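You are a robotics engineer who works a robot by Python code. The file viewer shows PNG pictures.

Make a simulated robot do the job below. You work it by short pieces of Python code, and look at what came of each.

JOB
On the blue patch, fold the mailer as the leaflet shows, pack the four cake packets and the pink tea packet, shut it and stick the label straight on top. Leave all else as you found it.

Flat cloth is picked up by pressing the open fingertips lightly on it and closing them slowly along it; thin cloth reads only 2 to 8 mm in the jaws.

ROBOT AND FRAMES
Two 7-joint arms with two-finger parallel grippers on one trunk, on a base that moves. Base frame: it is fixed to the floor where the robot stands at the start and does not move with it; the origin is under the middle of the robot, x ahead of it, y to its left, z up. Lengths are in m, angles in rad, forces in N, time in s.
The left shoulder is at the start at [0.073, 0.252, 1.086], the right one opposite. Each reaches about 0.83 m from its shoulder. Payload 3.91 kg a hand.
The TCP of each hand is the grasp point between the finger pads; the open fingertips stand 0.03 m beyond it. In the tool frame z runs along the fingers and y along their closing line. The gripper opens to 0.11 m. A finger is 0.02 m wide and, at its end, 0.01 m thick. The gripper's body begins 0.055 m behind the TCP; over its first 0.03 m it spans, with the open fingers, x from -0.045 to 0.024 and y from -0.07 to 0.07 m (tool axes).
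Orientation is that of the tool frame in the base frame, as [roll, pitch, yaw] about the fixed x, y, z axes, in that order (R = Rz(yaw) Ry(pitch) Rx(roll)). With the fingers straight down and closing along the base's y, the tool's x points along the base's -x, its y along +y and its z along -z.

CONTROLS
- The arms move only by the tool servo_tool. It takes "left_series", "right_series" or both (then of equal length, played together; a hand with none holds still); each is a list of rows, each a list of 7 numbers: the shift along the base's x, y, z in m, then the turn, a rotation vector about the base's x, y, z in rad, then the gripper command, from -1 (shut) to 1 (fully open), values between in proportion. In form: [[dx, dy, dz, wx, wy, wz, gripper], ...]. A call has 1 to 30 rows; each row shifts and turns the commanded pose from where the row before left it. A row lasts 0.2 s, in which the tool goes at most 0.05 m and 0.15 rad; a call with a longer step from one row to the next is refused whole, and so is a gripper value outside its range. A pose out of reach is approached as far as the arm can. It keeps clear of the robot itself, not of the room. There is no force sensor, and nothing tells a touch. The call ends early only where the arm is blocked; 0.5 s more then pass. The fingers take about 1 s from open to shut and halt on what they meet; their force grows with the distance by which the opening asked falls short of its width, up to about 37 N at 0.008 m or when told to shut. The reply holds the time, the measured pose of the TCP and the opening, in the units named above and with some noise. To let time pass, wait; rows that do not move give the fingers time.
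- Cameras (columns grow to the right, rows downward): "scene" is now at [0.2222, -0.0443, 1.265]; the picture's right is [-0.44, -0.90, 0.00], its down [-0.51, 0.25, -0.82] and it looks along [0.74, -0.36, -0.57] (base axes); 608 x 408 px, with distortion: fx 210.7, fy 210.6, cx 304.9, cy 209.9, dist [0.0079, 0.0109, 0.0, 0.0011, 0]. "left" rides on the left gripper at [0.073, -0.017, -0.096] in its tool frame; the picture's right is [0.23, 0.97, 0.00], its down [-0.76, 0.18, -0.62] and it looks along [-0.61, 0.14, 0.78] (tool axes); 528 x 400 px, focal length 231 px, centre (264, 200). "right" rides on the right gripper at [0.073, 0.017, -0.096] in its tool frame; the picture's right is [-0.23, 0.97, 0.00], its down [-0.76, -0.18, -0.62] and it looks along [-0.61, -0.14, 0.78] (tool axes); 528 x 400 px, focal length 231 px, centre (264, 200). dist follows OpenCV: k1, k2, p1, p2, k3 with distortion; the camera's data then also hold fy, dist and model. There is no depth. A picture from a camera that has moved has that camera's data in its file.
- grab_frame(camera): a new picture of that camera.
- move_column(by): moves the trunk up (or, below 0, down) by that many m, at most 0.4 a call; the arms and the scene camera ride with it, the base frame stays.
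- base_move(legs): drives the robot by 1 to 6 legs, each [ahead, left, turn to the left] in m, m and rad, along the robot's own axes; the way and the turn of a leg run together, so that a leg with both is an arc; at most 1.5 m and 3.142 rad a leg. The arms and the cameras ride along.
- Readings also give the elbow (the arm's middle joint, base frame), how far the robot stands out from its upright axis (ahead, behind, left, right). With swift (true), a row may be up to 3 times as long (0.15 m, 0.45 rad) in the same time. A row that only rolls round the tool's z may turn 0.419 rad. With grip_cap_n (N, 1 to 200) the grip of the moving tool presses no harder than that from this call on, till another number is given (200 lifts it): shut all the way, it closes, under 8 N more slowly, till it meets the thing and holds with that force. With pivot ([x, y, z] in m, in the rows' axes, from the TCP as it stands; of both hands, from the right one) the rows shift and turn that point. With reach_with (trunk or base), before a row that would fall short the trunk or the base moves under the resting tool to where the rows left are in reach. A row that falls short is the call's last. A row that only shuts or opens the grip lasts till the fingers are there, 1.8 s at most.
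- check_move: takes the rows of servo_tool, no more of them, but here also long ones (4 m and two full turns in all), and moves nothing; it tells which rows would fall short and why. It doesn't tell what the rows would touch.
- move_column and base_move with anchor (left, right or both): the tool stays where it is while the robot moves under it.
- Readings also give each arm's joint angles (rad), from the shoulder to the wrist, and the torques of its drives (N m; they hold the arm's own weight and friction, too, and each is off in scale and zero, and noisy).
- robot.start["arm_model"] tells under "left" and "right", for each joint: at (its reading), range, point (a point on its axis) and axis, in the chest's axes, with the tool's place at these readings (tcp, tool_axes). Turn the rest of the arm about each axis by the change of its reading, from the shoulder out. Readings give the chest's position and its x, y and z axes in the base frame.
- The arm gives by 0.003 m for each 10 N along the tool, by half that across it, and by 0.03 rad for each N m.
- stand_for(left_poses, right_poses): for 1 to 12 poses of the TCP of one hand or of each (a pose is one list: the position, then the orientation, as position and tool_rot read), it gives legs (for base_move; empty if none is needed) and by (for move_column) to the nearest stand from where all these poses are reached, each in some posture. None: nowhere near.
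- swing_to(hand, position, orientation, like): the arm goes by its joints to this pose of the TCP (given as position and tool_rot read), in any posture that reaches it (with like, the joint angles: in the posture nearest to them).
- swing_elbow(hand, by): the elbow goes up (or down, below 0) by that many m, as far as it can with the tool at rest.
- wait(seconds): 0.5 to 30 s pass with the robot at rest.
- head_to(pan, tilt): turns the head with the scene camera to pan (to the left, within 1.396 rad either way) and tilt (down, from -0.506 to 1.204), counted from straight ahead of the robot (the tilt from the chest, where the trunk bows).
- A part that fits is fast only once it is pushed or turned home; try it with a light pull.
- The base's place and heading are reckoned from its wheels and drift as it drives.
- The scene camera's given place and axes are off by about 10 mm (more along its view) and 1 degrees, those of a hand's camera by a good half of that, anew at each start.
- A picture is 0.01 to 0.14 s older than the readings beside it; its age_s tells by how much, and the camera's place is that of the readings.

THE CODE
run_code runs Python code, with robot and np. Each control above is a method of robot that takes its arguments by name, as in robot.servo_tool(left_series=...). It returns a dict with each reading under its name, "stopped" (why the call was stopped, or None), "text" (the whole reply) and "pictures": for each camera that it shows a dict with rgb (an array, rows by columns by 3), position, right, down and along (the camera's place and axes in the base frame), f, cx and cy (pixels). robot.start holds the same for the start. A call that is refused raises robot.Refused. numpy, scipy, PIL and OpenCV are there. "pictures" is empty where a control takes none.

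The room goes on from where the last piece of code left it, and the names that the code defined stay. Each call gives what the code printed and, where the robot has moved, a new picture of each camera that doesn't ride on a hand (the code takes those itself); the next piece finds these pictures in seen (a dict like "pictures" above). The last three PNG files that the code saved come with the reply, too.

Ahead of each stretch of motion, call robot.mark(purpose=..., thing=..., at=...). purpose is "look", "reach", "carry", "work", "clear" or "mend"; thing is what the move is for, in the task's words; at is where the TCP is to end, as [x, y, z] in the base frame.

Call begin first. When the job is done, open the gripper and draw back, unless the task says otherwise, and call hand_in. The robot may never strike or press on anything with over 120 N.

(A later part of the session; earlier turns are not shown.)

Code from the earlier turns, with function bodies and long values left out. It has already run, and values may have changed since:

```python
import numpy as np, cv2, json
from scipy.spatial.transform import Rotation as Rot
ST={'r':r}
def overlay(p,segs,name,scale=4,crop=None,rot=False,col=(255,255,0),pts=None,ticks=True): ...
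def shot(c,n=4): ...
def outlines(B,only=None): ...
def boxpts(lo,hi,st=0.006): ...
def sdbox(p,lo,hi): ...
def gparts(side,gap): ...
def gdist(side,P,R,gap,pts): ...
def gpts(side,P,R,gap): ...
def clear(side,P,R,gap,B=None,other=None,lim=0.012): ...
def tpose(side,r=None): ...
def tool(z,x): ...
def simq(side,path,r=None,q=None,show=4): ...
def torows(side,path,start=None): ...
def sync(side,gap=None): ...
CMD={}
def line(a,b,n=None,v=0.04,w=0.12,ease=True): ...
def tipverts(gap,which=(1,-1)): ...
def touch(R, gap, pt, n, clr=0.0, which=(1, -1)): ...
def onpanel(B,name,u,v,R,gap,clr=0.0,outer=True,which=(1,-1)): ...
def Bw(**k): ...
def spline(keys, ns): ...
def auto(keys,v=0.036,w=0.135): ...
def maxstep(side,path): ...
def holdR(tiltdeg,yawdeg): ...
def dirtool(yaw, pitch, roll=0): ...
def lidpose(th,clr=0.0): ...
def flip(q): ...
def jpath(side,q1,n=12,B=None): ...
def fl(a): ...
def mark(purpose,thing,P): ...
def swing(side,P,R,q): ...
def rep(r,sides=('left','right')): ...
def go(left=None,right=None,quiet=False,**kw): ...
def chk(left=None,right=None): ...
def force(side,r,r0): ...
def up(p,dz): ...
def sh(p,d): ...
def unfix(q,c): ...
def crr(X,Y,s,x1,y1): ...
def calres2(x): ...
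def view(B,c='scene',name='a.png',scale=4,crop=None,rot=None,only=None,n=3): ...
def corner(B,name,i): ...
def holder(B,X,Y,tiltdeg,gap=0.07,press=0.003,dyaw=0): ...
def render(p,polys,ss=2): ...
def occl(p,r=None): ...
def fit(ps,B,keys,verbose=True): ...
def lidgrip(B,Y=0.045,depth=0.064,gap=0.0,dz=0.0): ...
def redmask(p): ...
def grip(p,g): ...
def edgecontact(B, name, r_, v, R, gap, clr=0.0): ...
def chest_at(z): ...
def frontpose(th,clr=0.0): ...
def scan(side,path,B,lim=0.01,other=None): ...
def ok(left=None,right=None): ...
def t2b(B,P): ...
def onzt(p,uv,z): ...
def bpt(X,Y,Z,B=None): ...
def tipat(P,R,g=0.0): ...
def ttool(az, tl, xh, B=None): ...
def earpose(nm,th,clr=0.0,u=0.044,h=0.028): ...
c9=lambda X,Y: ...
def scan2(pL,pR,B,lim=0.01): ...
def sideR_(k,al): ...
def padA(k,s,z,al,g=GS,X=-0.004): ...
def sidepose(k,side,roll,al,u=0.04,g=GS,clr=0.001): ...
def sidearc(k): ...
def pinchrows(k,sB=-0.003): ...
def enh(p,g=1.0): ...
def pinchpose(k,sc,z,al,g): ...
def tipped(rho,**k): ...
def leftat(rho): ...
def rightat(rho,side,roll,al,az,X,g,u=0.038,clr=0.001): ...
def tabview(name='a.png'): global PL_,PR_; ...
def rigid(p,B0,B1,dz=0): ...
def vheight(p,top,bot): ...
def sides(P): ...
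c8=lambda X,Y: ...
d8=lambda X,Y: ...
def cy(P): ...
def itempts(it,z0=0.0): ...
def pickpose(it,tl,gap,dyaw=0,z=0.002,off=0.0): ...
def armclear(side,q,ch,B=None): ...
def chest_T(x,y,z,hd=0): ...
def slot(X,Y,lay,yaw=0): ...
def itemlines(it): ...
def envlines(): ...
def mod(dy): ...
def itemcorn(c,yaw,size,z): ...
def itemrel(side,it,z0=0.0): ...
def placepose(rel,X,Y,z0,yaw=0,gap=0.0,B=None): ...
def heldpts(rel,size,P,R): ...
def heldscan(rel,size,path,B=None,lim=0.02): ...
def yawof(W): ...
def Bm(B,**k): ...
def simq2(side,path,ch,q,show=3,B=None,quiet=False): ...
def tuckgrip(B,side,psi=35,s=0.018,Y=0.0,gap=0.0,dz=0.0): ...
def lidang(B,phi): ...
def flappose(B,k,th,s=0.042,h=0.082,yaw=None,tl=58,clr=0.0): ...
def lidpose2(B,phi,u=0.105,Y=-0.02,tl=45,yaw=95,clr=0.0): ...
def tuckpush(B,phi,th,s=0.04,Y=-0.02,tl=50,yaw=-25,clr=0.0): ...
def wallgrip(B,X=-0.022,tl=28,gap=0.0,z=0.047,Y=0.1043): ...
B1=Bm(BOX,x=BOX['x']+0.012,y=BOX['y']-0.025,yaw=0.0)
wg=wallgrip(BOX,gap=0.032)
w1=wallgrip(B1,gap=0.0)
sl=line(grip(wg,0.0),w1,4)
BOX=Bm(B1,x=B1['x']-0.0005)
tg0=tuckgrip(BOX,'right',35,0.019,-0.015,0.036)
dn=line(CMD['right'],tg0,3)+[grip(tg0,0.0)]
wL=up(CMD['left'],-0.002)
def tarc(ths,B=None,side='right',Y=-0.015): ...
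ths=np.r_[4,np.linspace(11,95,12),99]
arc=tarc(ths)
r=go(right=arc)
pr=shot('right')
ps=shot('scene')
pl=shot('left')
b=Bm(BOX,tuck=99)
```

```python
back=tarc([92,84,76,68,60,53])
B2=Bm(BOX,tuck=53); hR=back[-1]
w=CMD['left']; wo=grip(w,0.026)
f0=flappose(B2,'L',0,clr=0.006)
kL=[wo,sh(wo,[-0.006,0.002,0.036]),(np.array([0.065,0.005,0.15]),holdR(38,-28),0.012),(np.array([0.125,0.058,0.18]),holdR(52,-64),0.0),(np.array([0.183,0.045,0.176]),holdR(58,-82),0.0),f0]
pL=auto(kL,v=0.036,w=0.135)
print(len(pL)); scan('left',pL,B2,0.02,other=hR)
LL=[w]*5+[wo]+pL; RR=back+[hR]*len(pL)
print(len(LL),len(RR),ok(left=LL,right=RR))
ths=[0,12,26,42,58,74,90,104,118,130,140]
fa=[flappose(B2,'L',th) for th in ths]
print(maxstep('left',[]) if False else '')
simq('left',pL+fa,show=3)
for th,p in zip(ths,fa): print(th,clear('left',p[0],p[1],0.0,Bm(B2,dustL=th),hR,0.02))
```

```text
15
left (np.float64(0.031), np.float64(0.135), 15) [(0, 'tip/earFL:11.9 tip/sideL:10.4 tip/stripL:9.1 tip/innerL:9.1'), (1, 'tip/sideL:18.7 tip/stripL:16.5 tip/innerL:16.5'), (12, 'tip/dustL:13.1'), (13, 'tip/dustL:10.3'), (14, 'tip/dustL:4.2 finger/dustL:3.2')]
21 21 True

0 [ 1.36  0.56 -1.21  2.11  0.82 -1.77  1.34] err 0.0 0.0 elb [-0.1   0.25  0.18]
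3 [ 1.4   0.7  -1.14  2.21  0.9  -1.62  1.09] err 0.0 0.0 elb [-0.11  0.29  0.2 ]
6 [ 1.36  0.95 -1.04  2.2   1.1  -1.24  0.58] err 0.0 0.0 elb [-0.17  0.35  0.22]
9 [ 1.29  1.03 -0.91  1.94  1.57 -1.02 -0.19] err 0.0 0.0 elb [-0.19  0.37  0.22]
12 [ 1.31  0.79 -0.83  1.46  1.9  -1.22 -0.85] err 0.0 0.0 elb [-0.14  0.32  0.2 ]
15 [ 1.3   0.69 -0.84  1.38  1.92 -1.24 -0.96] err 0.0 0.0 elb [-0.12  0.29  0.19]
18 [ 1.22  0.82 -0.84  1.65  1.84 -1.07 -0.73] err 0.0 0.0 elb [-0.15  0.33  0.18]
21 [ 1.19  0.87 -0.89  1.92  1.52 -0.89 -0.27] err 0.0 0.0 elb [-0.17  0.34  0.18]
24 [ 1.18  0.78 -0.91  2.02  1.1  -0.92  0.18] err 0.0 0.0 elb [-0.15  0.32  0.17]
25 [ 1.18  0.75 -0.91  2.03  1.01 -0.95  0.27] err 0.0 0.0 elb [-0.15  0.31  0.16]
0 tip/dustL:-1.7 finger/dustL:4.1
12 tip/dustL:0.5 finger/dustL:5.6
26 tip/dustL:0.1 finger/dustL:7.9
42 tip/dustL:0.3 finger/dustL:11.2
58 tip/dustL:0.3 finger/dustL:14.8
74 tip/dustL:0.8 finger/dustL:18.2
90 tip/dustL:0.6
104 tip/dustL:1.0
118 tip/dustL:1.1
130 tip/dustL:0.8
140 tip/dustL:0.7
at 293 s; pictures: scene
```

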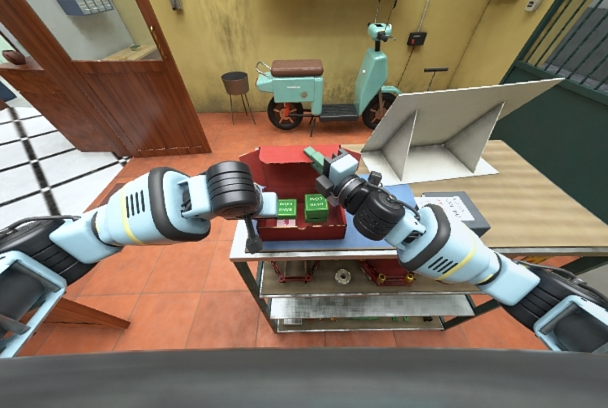

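```python
hRp=up(hR,-0.003)
RR=back+[up(hR,-0.0015)]+[hRp]*(len(pL)-1)
mark('reach','mailer: left dust flap',f0[0])
r=go(left=LL,right=RR)
pr=shot('right'); ps=shot('scene'); pl=shot('left')
overlay(pl,outlines(B2),'c.png',scale=2,rot=True)
overlay(ps,outlines(B2),'a.png',scale=5,crop=(200,90,400,250))
```

```text
t 297.9 stopped: None chest z 1.2456
  left [0.1815 0.0198 0.1634] d [-0.4  2.   2.8] dR [-0.001 -0.005  0.007] gap 0.0 q [ 1.33  0.7  -0.89  1.34  1.96 -1.22 -0.99]
  right [ 0.1358 -0.1791  0.2224] d [ 0.  -0.2  3.9] dR [ 0.004 -0.012  0.003] gap 0.0018 q [ 1.45  0.55 -1.1   1.94  0.86 -1.05 -0.54]
at 298 s; pictures: scene, c.png, a.png
```

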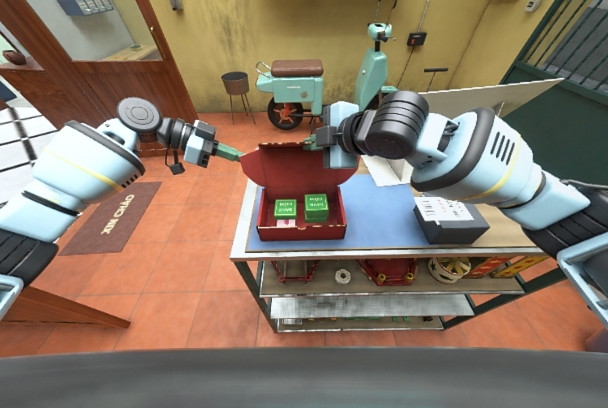

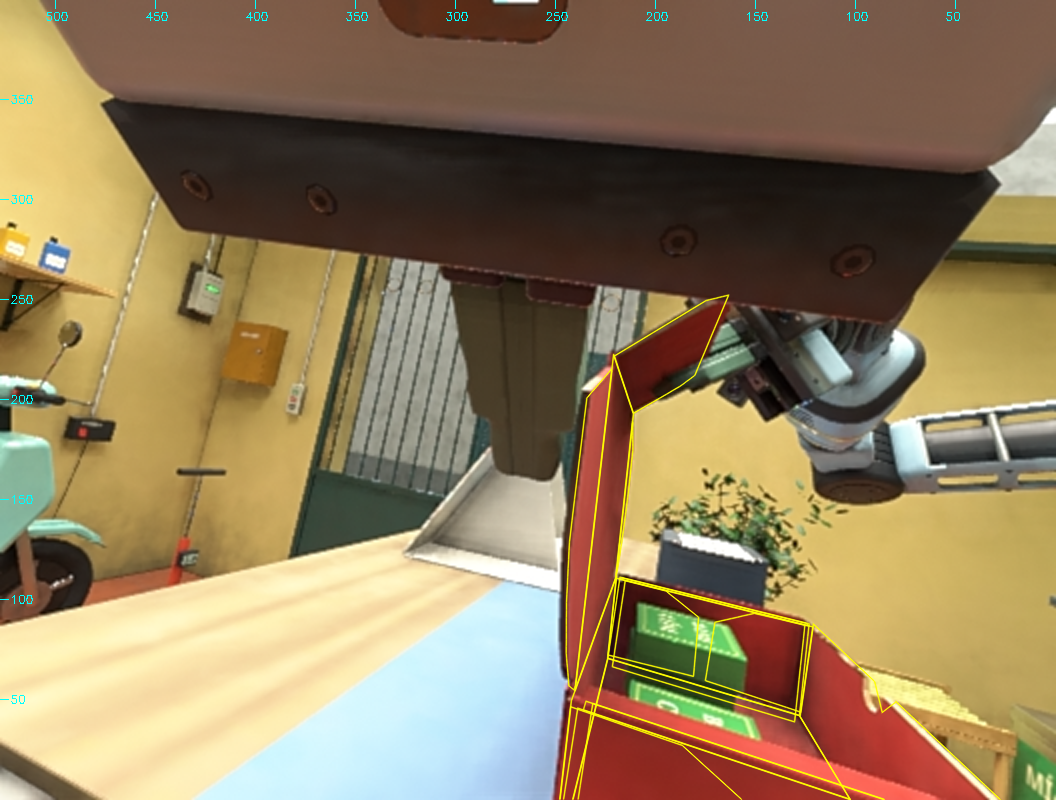

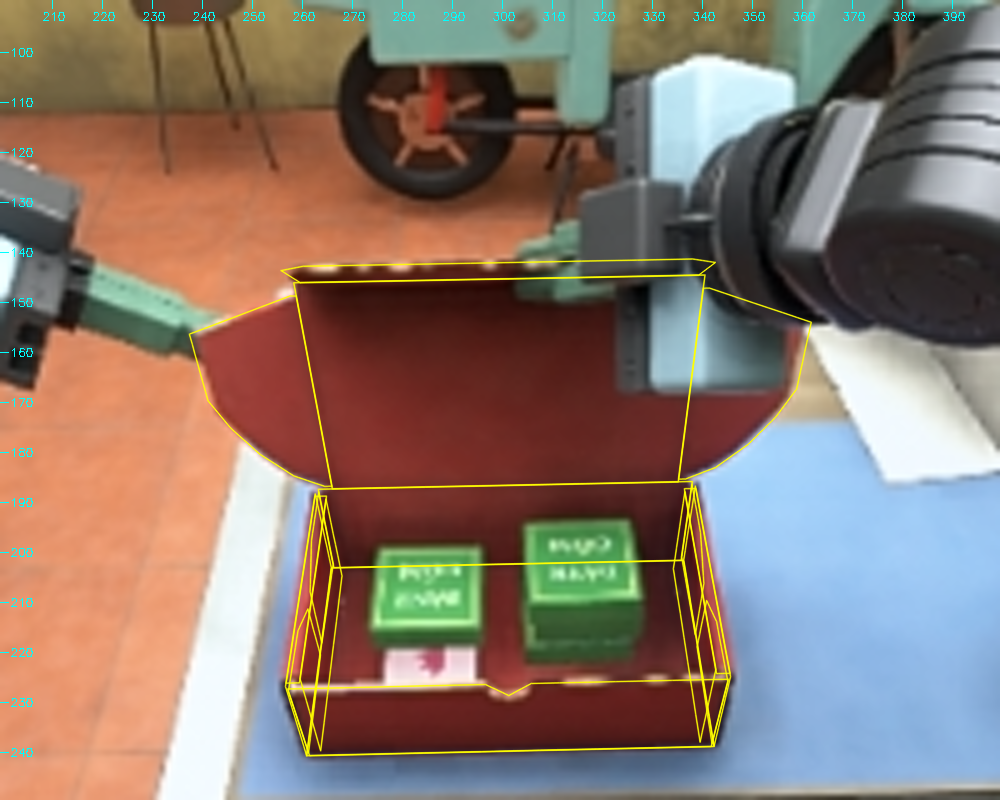

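```python
sync('left',0.0)
ths=[6,20,36,52,68,84,99,113,126,136,143]
fa=[flappose(B2,'L',th,s=0.041) for th in ths]
print(maxstep('left',fa)); assert ok(left=fa)
mark('work','mailer: fold the left dust flap in',fa[-1][0])
r=go(left=fa)
pr=shot('right'); ps=shot('scene'); pl=shot('left')
b=Bm(B2,dustL=143)
overlay(pl,outlines(b),'c.png',scale=2,rot=True)
overlay(pr,outlines(b),'b.png',scale=2,rot=True)
overlay(ps,outlines(b),'a.png',scale=5,crop=(200,90,400,250))
```

```text
(np.float64(0.014), np.float64(0.081), 11)
t 300.5 stopped: None chest z 1.2456
  left [ 0.1183 -0.0571  0.1615] d [-2.7  1.2 -1.2] dR [-0.005  0.004  0.004] gap 0.0 q [ 1.28  0.8  -1.05  2.03  1.   -0.87  0.36]
at 301 s; pictures: scene, c.png, b.png, a.png
```

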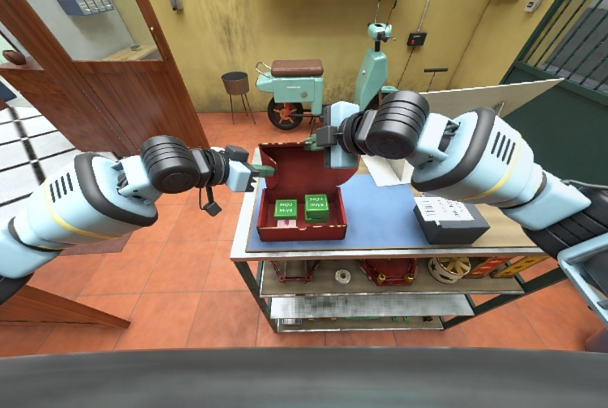

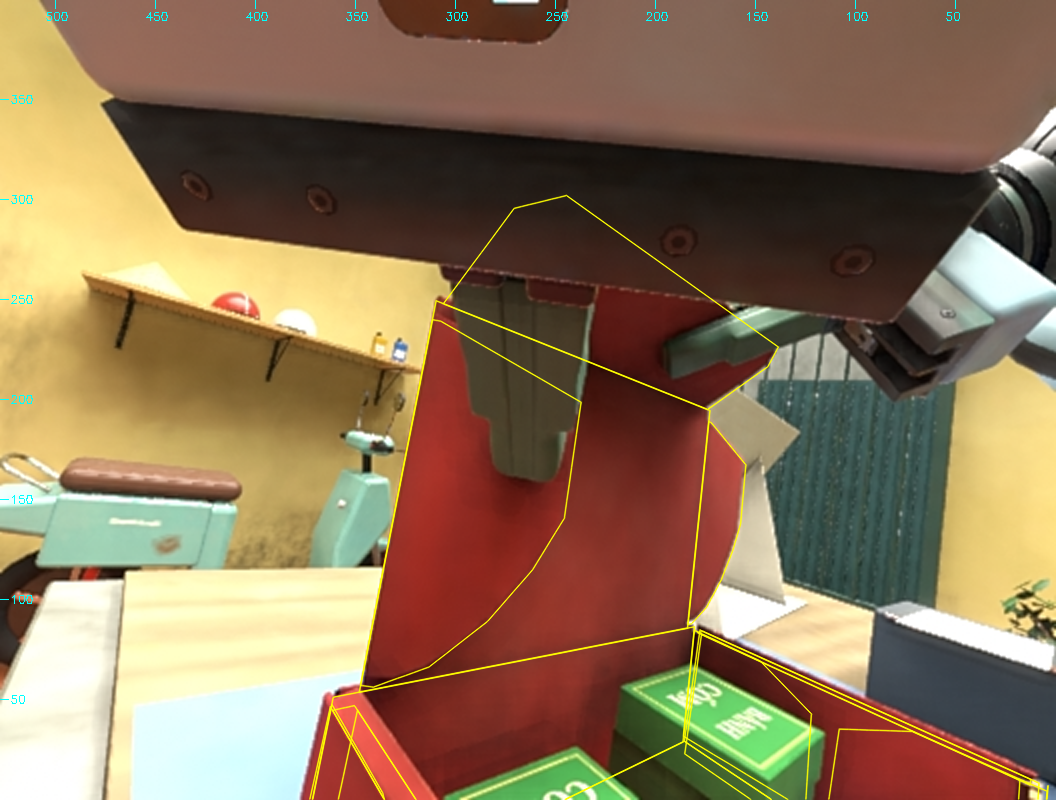

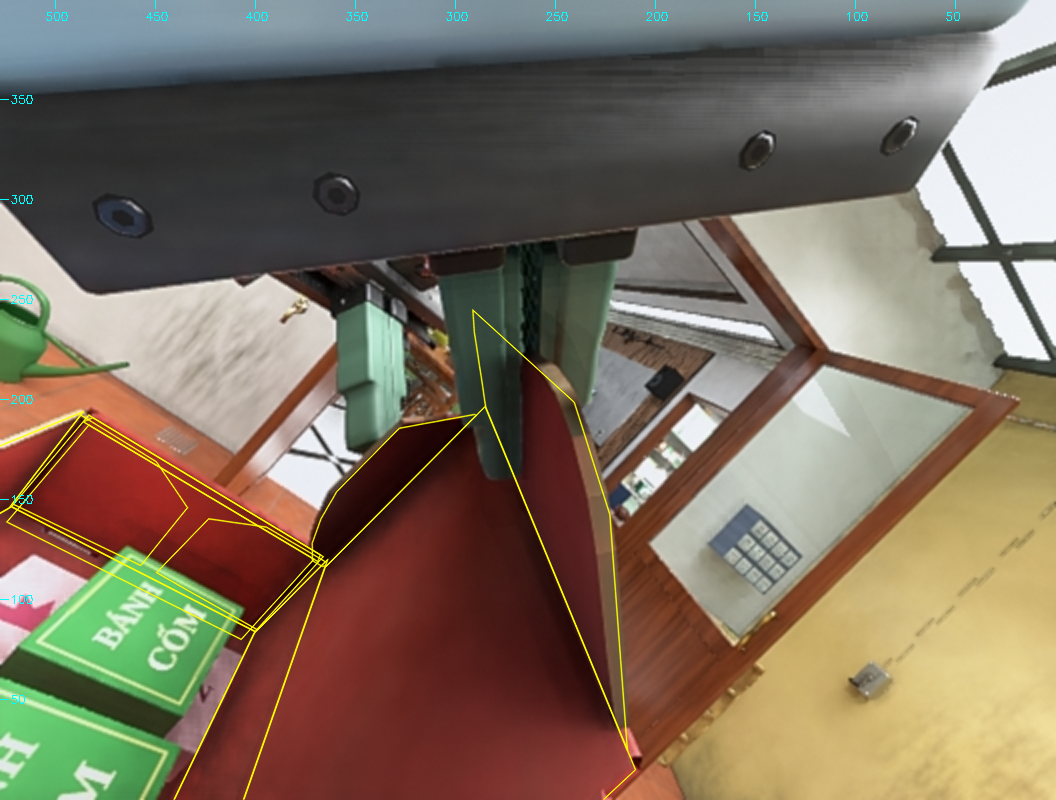

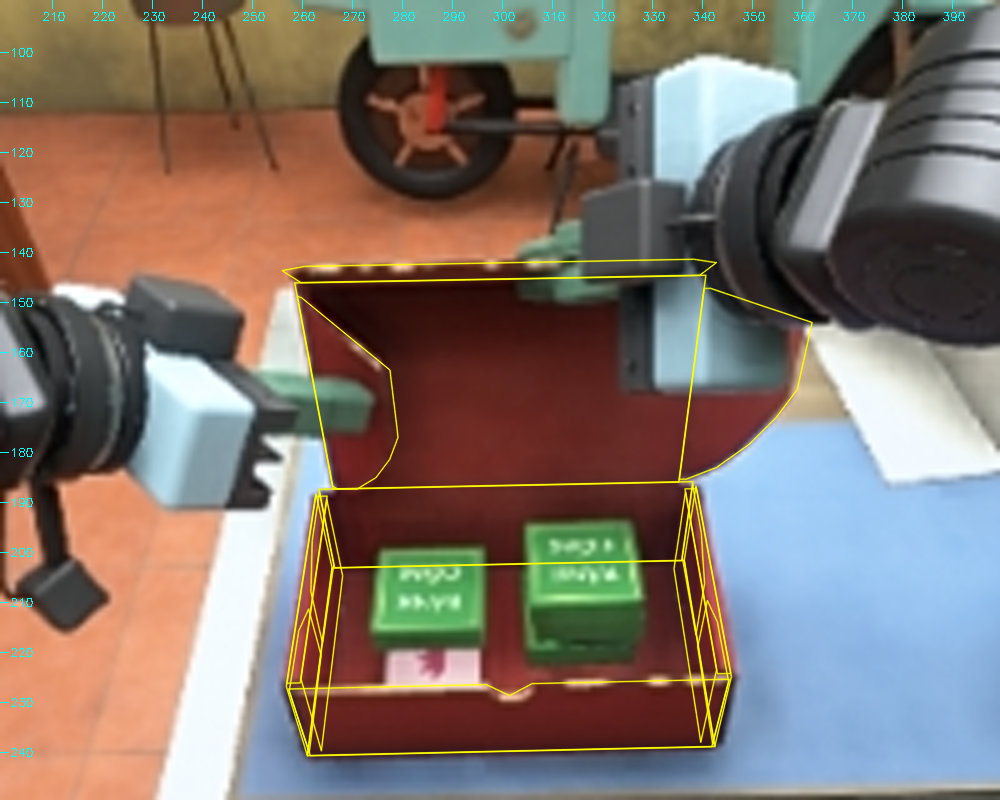

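```python
ths=[130,114,98,82]
fb=[flappose(B2,'L',th,s=0.041,yaw=42-0.1*(143-th),clr=c) for th,c in zip(ths,[0,0.001,0.002,0.004])]
assert ok(left=fb)
mark('clear','mailer: left dust flap',fb[-1][0])
r=go(left=fb)
pr=shot('right'); ps=shot('scene'); pl=shot('left')
b=Bm(B2,dustL=92)
overlay(pl,outlines(b),'c.png',scale=2,rot=True)
overlay(pr,outlines(b),'b.png',scale=2,rot=True)
overlay(ps,outlines(b),'a.png',scale=8,crop=(230,130,350,245))
```

```text
t 302.6 stopped: None chest z 1.2457
  left [ 0.1147 -0.0091  0.163 ] d [-0.7 -0.2 -0. ] dR [-0.002  0.003  0.001] gap 0.0 q [ 1.26  0.95 -1.03  2.    1.32 -0.77  0.03]
at 303 s; pictures: scene, c.png, b.png, a.png
```

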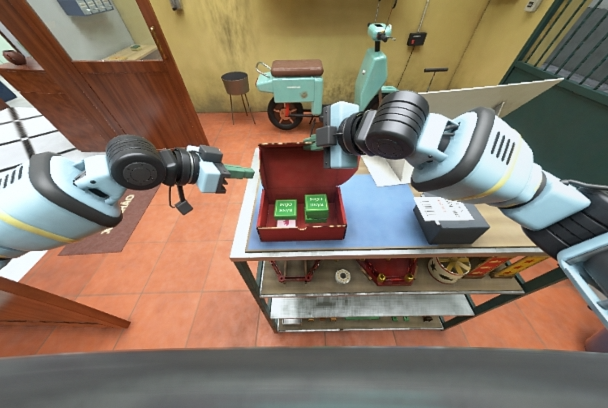

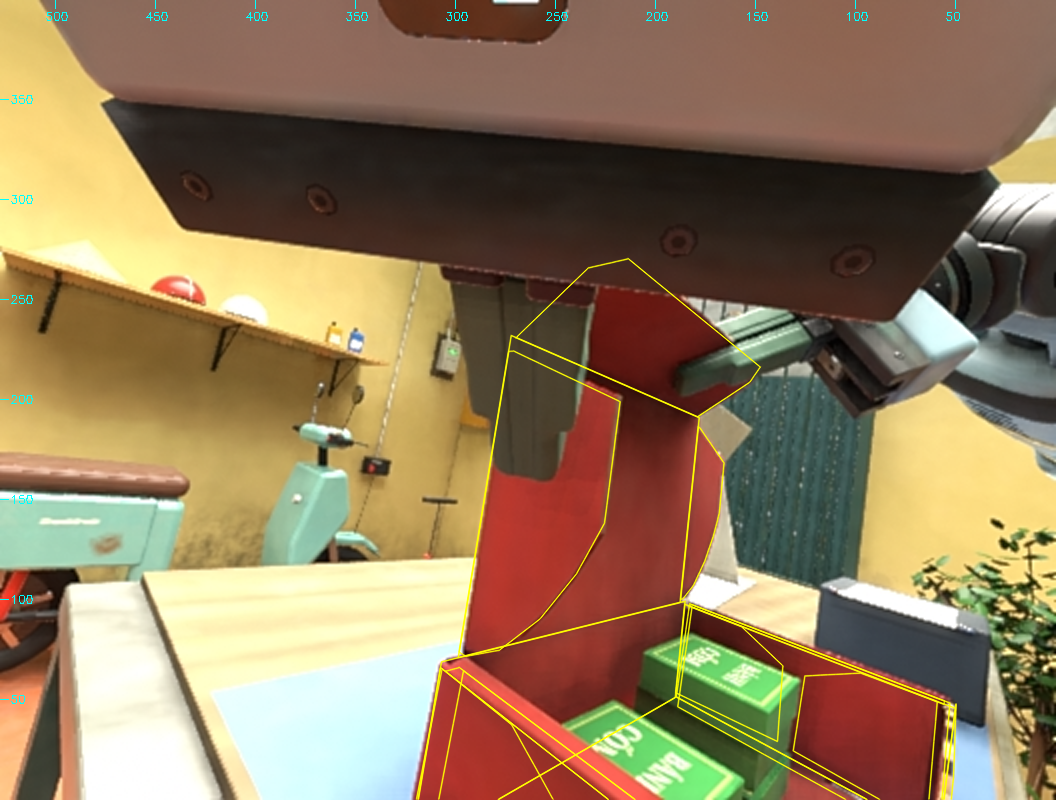

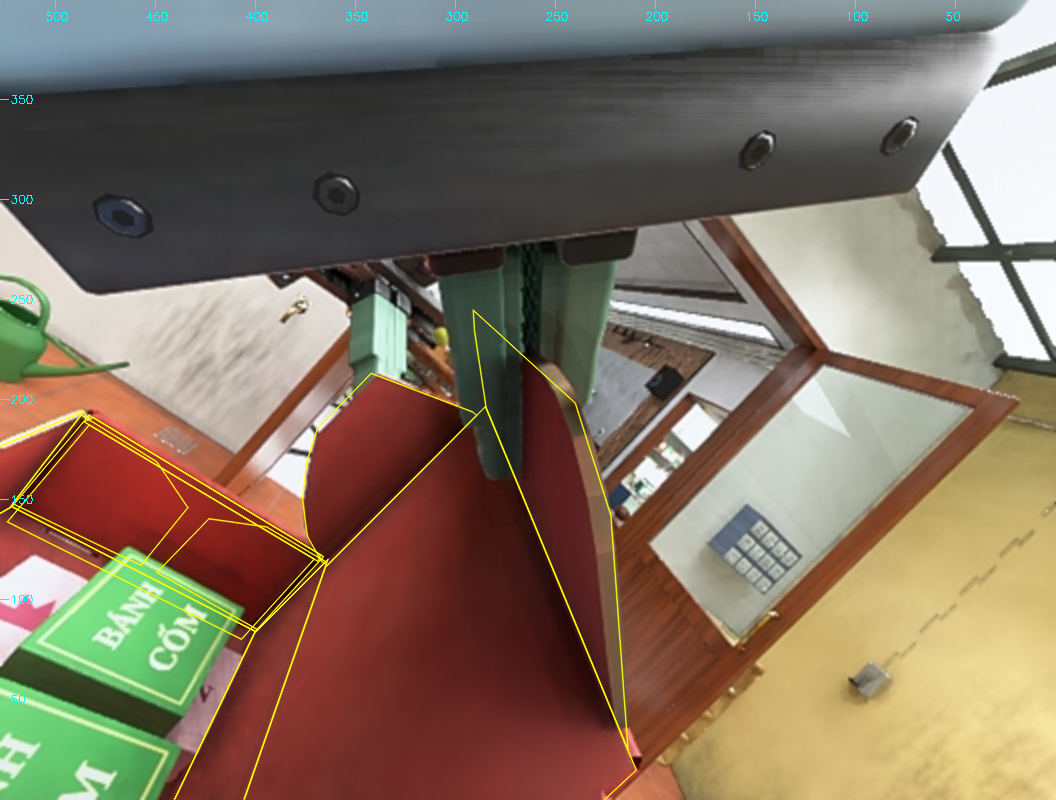

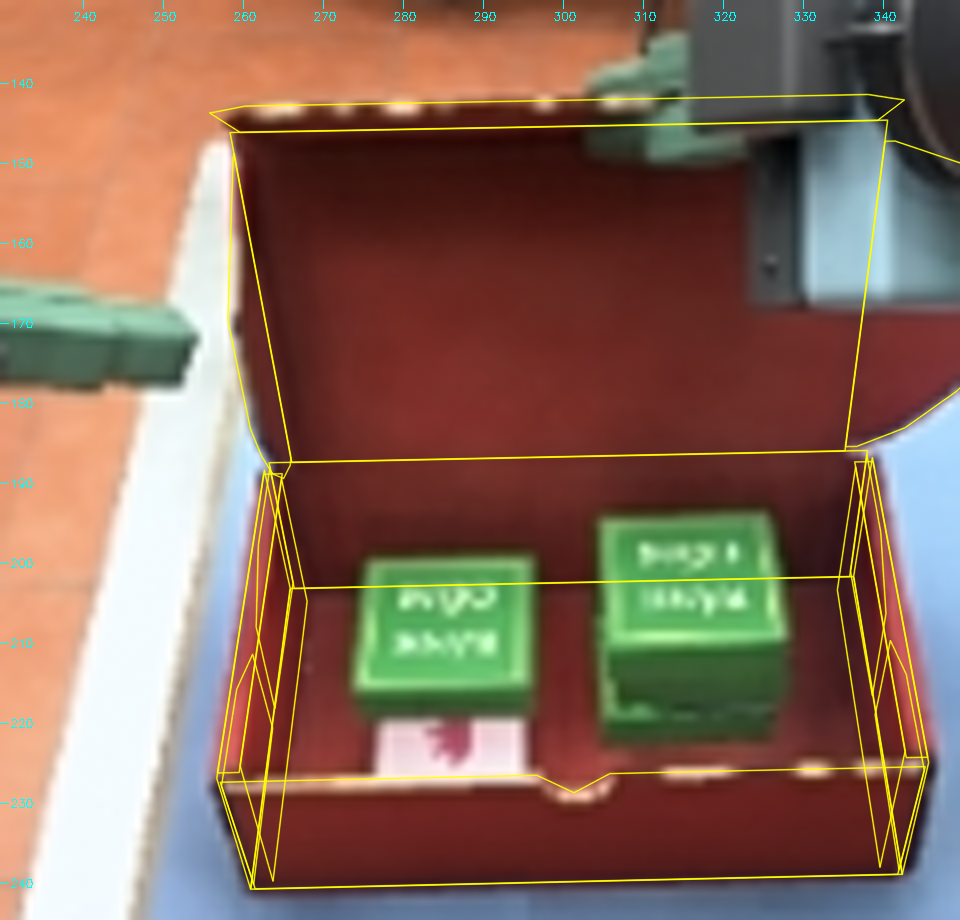

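```python
B2=Bm(BOX,tuck=52,dustL=92.5)
hL=tuckgrip(B2,'left',35,0.020,0.0,0.034)
preL=(hL[0]-0.058*hL[1][:,2],hL[1],0.034)
kL=[CMD['left'],(np.array([0.082,-0.012,0.205]),interp_R:=Rot.from_matrix(hL[1]@CMD['left'][1].T).__class__.from_rotvec(0.45*Rot.from_matrix(hL[1]@CMD['left'][1].T).as_rotvec()).as_matrix()@CMD['left'][1],0.02),(preL[0]+[-0.006,0.006,0.0],hL[1],0.034),(hL[0]-0.028*hL[1][:,2],hL[1],0.034),hL]
pL=auto(kL,v=0.03,w=0.125)
ro=grip(hR,0.024)
preR=(hR[0]-0.056*hR[1][:,2],hR[1],0.024)
f0=flappose(B2,'R',0,clr=0.006)
def slerp(Ra,Rb,t): return Rot.from_rotvec(t*Rot.from_matrix(Rb@Ra.T).as_rotvec()).as_matrix()@Ra
kR=[ro,(hR[0]-0.028*hR[1][:,2],hR[1],0.024),preR,(np.array([0.118,-0.30,0.25]),slerp(hR[1],f0[1],0.5),0.008),(np.array([0.178,-0.345,0.2]),slerp(hR[1],f0[1],0.95),0.0),f0]
pR=[ro]+auto(kR,v=0.036,w=0.135)
print(len(pL),len(pR))
pL2,pR2=scan2(pL,pR,B2,0.012)
print(ok(left=pL2,right=pR2))
simq('left',pL,show=3); simq('right',pR,show=3)
```

```text
12 13
(np.float64(0.028), np.float64(0.115), 13) (np.float64(0.032), np.float64(0.118), 13)
0 L tip/dustL:10.4 R tip/tuck:11.2 finger/tuck:11.1
1 L  R tip/tuck:11.1
3 L  R tip/tuck:8.6
6 L tip/tuck:8.1 R 
11 L  R tip/dustR:8.4
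12 L  R tip/dustR:4.2 finger/dustR:3.2
True
0 [ 1.29  0.96 -1.04  2.06  1.28 -0.8  -0.01] err 0.0 0.0 elb [-0.18  0.36  0.21]
3 [ 1.38  0.99 -1.05  2.17  1.2  -0.89 -0.16] err 0.0 0.0 elb [-0.18  0.36  0.23]
6 [ 1.52  0.85 -1.1   2.16  1.08 -1.02 -0.31] err 0.0 0.0 elb [-0.14  0.33  0.25]
9 [ 1.59  0.69 -1.17  2.08  0.96 -1.06 -0.42] err 0.0 0.0 elb [-0.1   0.29  0.26]
11 [ 1.56  0.59 -1.22  1.94  0.9  -1.   -0.45] err 0.0 0.0 elb [-0.09  0.26  0.24]
0 [ 1.46  0.54 -1.1   1.94  0.87 -1.05 -0.54] err 0.0 0.0 elb [-0.1  -0.56  0.21]
3 [ 1.47  0.71 -1.    2.06  1.11 -1.1  -0.55] err 0.0 0.0 elb [-0.12 -0.6   0.23]
6 [ 1.41  0.81 -0.86  1.85  1.59 -1.13 -0.74] err 0.0 0.0 elb [-0.15 -0.63  0.23]
9 [ 1.38  0.72 -0.82  1.45  1.86 -1.27 -0.94] err 0.0 0.0 elb [-0.13 -0.61  0.21]
12 [ 1.32  0.62 -0.85  1.31  1.9  -1.26 -0.98] err 0.0 0.0 elb [-0.12 -0.58  0.19]
at 303 s; pictures: scene
```

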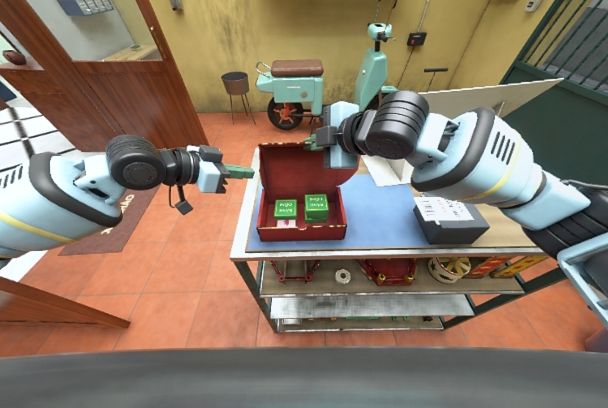

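```python
pL2=[pL[0]]+pL
mark('reach','mailer: tuck flap (left hand) and right dust flap (right hand)',f0[0])
r=go(left=pL2,right=pR2)
pr=shot('right'); ps=shot('scene'); pl=shot('left')
overlay(pl,outlines(B2),'c.png',scale=2,rot=True)
overlay(pr,outlines(B2),'b.png',scale=2,rot=True)
overlay(ps,outlines(B2),'a.png',scale=5,crop=(200,90,400,250))
```

```text
t 305.6 stopped: None chest z 1.2447
  left [ 0.1351 -0.1324  0.2203] d [-1.2 -3.2 -1.8] dR [ 0.001  0.001 -0.004] gap 0.0337 q [ 1.56  0.58 -1.21  1.94  0.9  -1.01 -0.44]
  right [ 0.1807 -0.311   0.1615] d [-1.1 -0.3  0.9] dR [-0. -0. -0.] gap 0.0 q [ 1.34  0.63 -0.87  1.32  1.92 -1.24 -0.97]
at 306 s; pictures: scene, c.png, b.png, a.png
```

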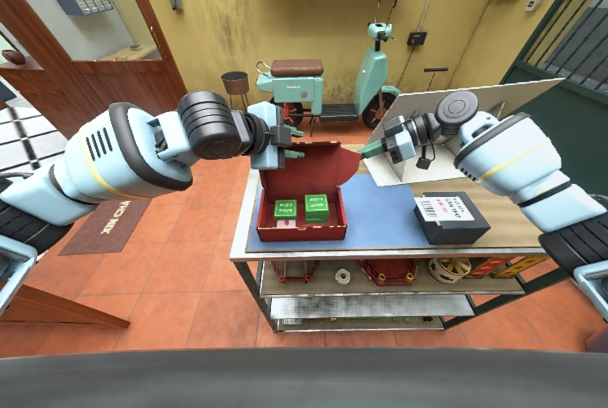

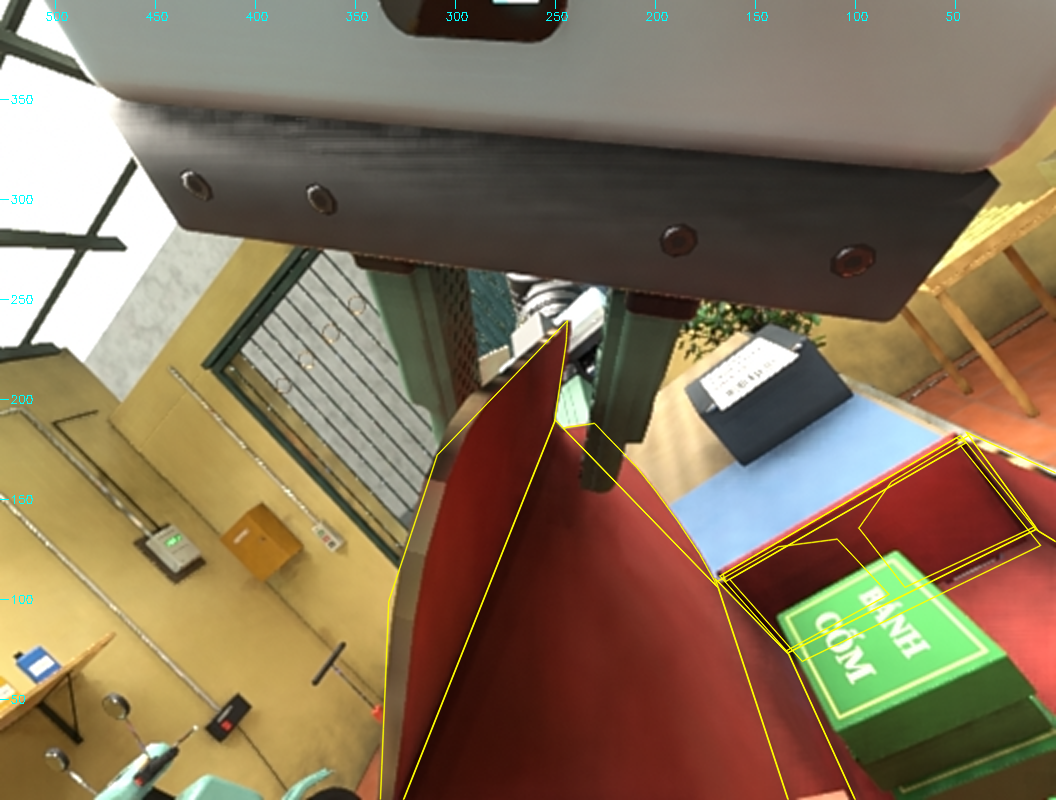

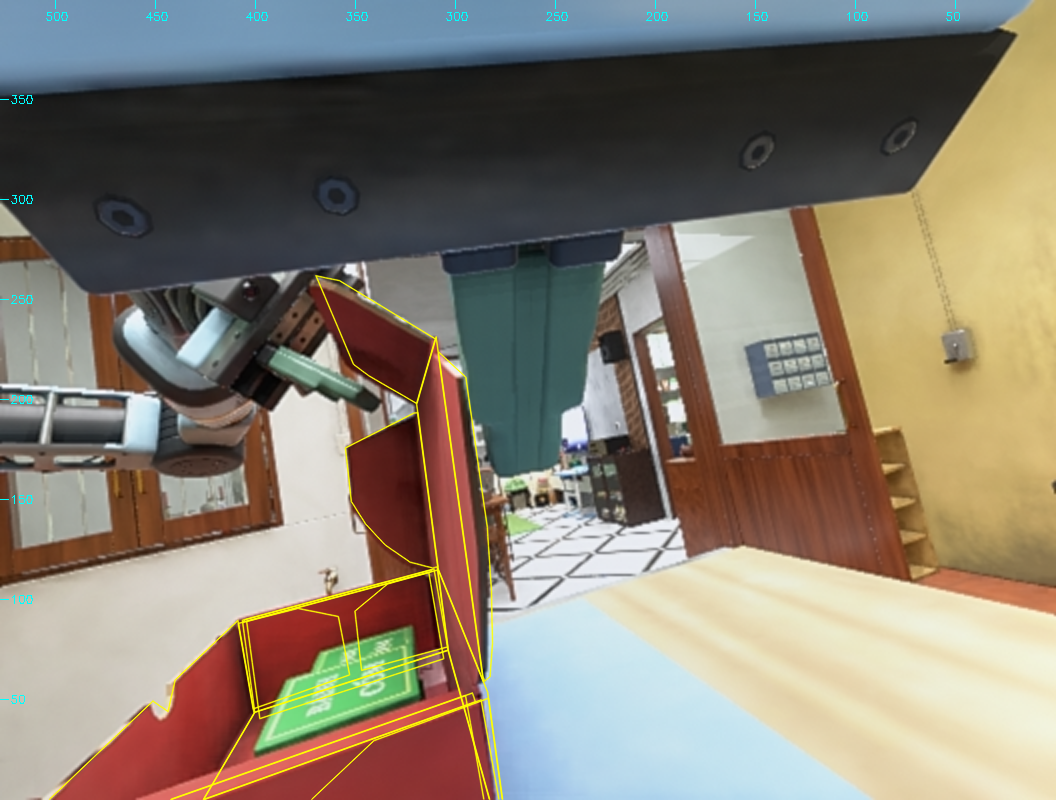

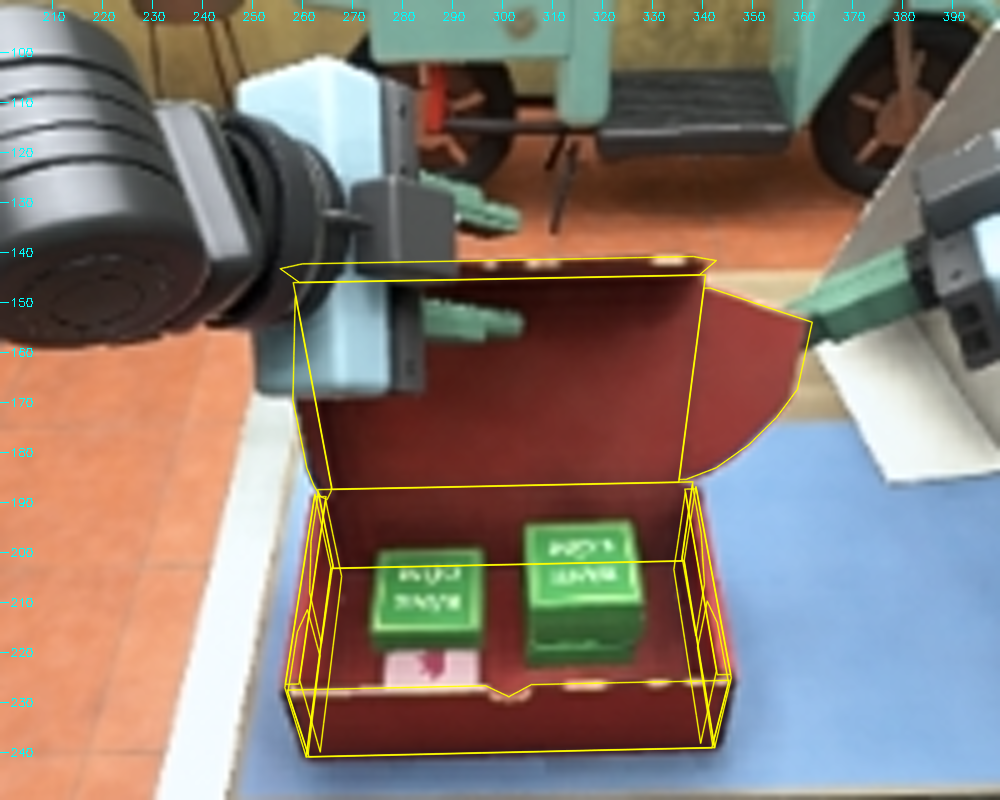

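```python
BOX['x']-=0.0007
B2=Bm(BOX,tuck=53,dustL=92.5)
hLc=sh(grip(hL,0.0),[0.0005,0,0.001])
sync('right',0.0)
ths=[6,20,36,52,68,84,99,113,126,136,143]
fa=[flappose(B2,'R',th,s=0.041) for th in ths]
for th,p in list(zip(ths,fa))[-3:]: print(th,clear('right',p[0],p[1],0.0,Bm(B2,dustR=th),hLc,0.025))
assert ok(right=fa)
mark('reach','mailer: tuck flap, to hold the lid',hLc[0])
r=go(left=[hLc])
assert 0.0008<r['left_finger_gap']<0.004
mark('work','mailer: fold the right dust flap in',fa[-1][0])
r=go(left=[up(hLc,-0.003)]*(len(fa)+1),right=[flappose(B2,'R',0,clr=0.003)]+fa)
pr=shot('right'); ps=shot('scene'); pl=shot('left')
b=Bm(B2,dustR=143)
overlay(pl,outlines(b),'c.png',scale=2,rot=True)
overlay(ps,outlines(b),'a.png',scale=8,crop=(245,130,365,245))
```

```text
126 tip/dustR:1.0
136 tip/lid:22.7 tip/dustR:0.5 finger/dustR:24.9
143 tip/lid:20.0 tip/dustR:0.8 finger/dustR:23.9
t 306.2 stopped: None chest z 1.2447
  left [ 0.1354 -0.1304  0.2219] d [-1.4 -1.2 -1.2] dR [-0.    -0.002 -0.002] gap 0.0024 q [ 1.56  0.58 -1.21  1.95  0.89 -1.01 -0.44]
t 309.1 stopped: None chest z 1.2441
  left [ 0.1363 -0.1285  0.2215] d [-0.5  0.6  1.4] dR [-0.005 -0.01  -0.003] gap 0.0023 q [ 1.55  0.59 -1.21  1.95  0.88 -1.   -0.45]
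  right [ 0.1217 -0.2384  0.1622] d [ 1.4 -3.7 -0.5] dR [ 0.001 -0.003 -0.007] gap 0.0 q [ 1.26  0.73 -1.02  2.    0.98 -0.91  0.34]
at 309 s; pictures: scene, c.png, a.png
```

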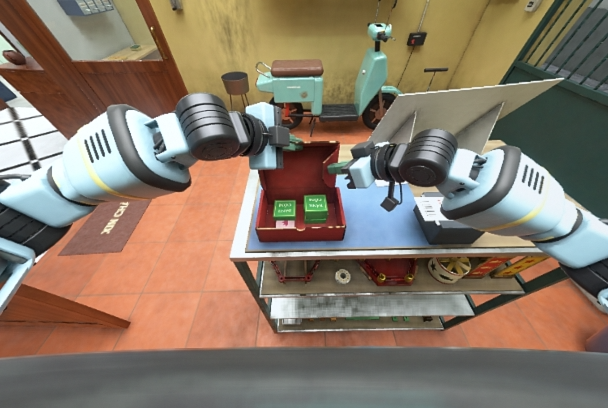

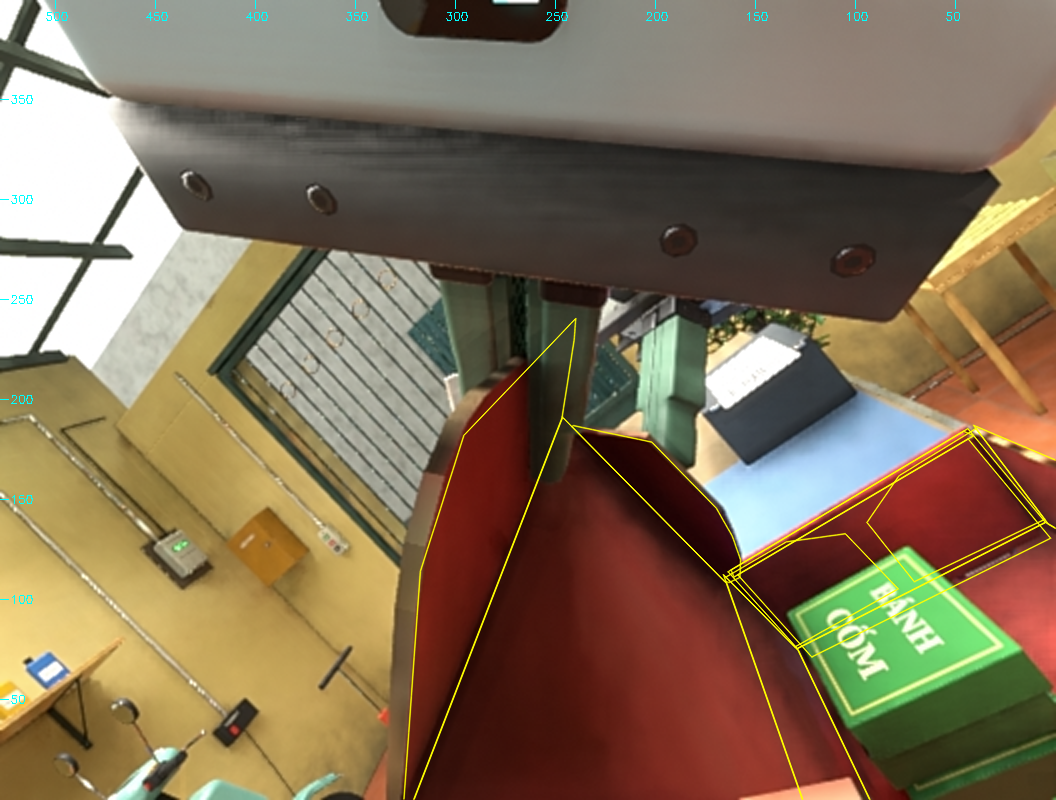

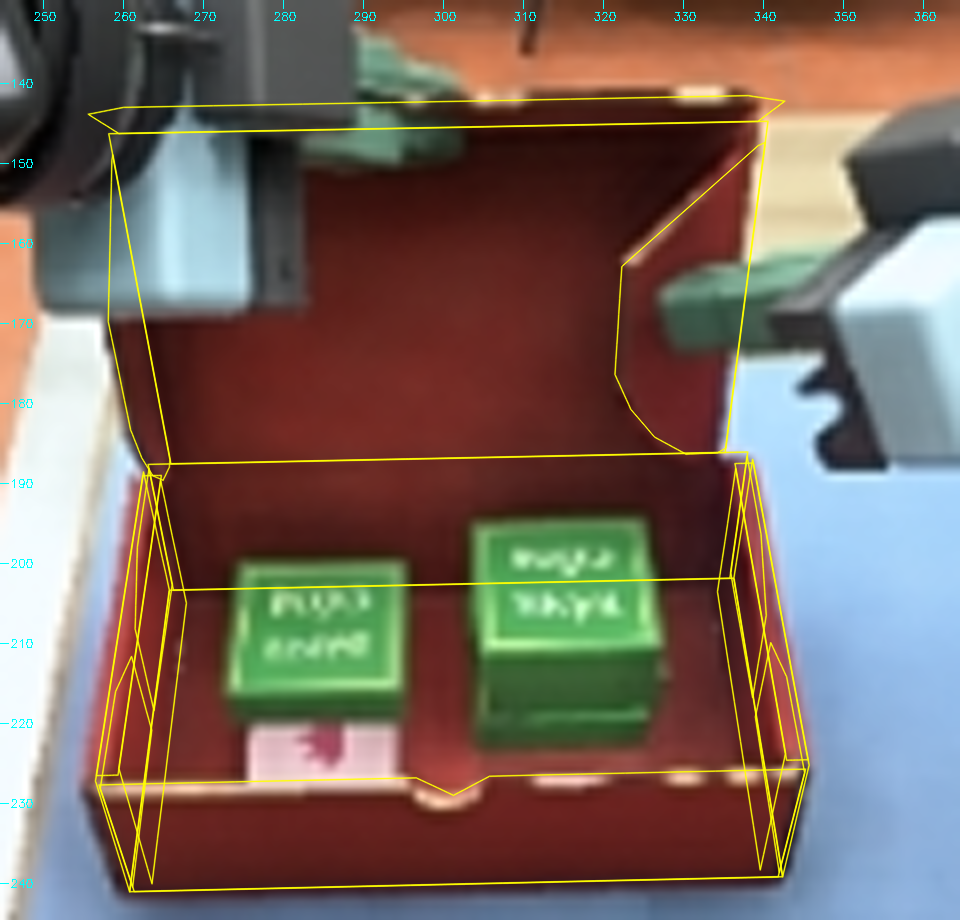

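```python
B2s=Bm(B2,y=B2['y']+0.002)
ths=[130,114,98,82]
fb=[flappose(B2s,'R',146.5,s=0.041)]*2+[flappose(B2s,'R',th,s=0.041,yaw=42-0.1*(143-th),clr=c) for th,c in zip(ths,[0,0.001,0.002,0.004])]
print(fb[0][0]-fa[-1][0]); assert ok(right=fb)
r=go(right=fb)
pr=shot('right'); ps=shot('scene'); pl=shot('left')
b=Bm(B2s,dustR=92.5)
overlay(pl,outlines(b),'c.png',scale=2,rot=True)
overlay(pr,outlines(b),'b.png',scale=2,rot=True)
overlay(ps,outlines(b),'a.png',scale=8,crop=(245,130,365,245))
```

```text
[ 0.0015  0.0037 -0.0001]
t 310.7 stopped: None chest z 1.2447
  right [ 0.1144 -0.2805  0.1659] d [-0.2  1.5  2.9] dR [-0.001 -0.008 -0.002] gap 0.0 q [ 1.27  0.87 -1.02  1.98  1.28 -0.81  0.05]
at 311 s; pictures: scene, c.png, b.png, a.png
```

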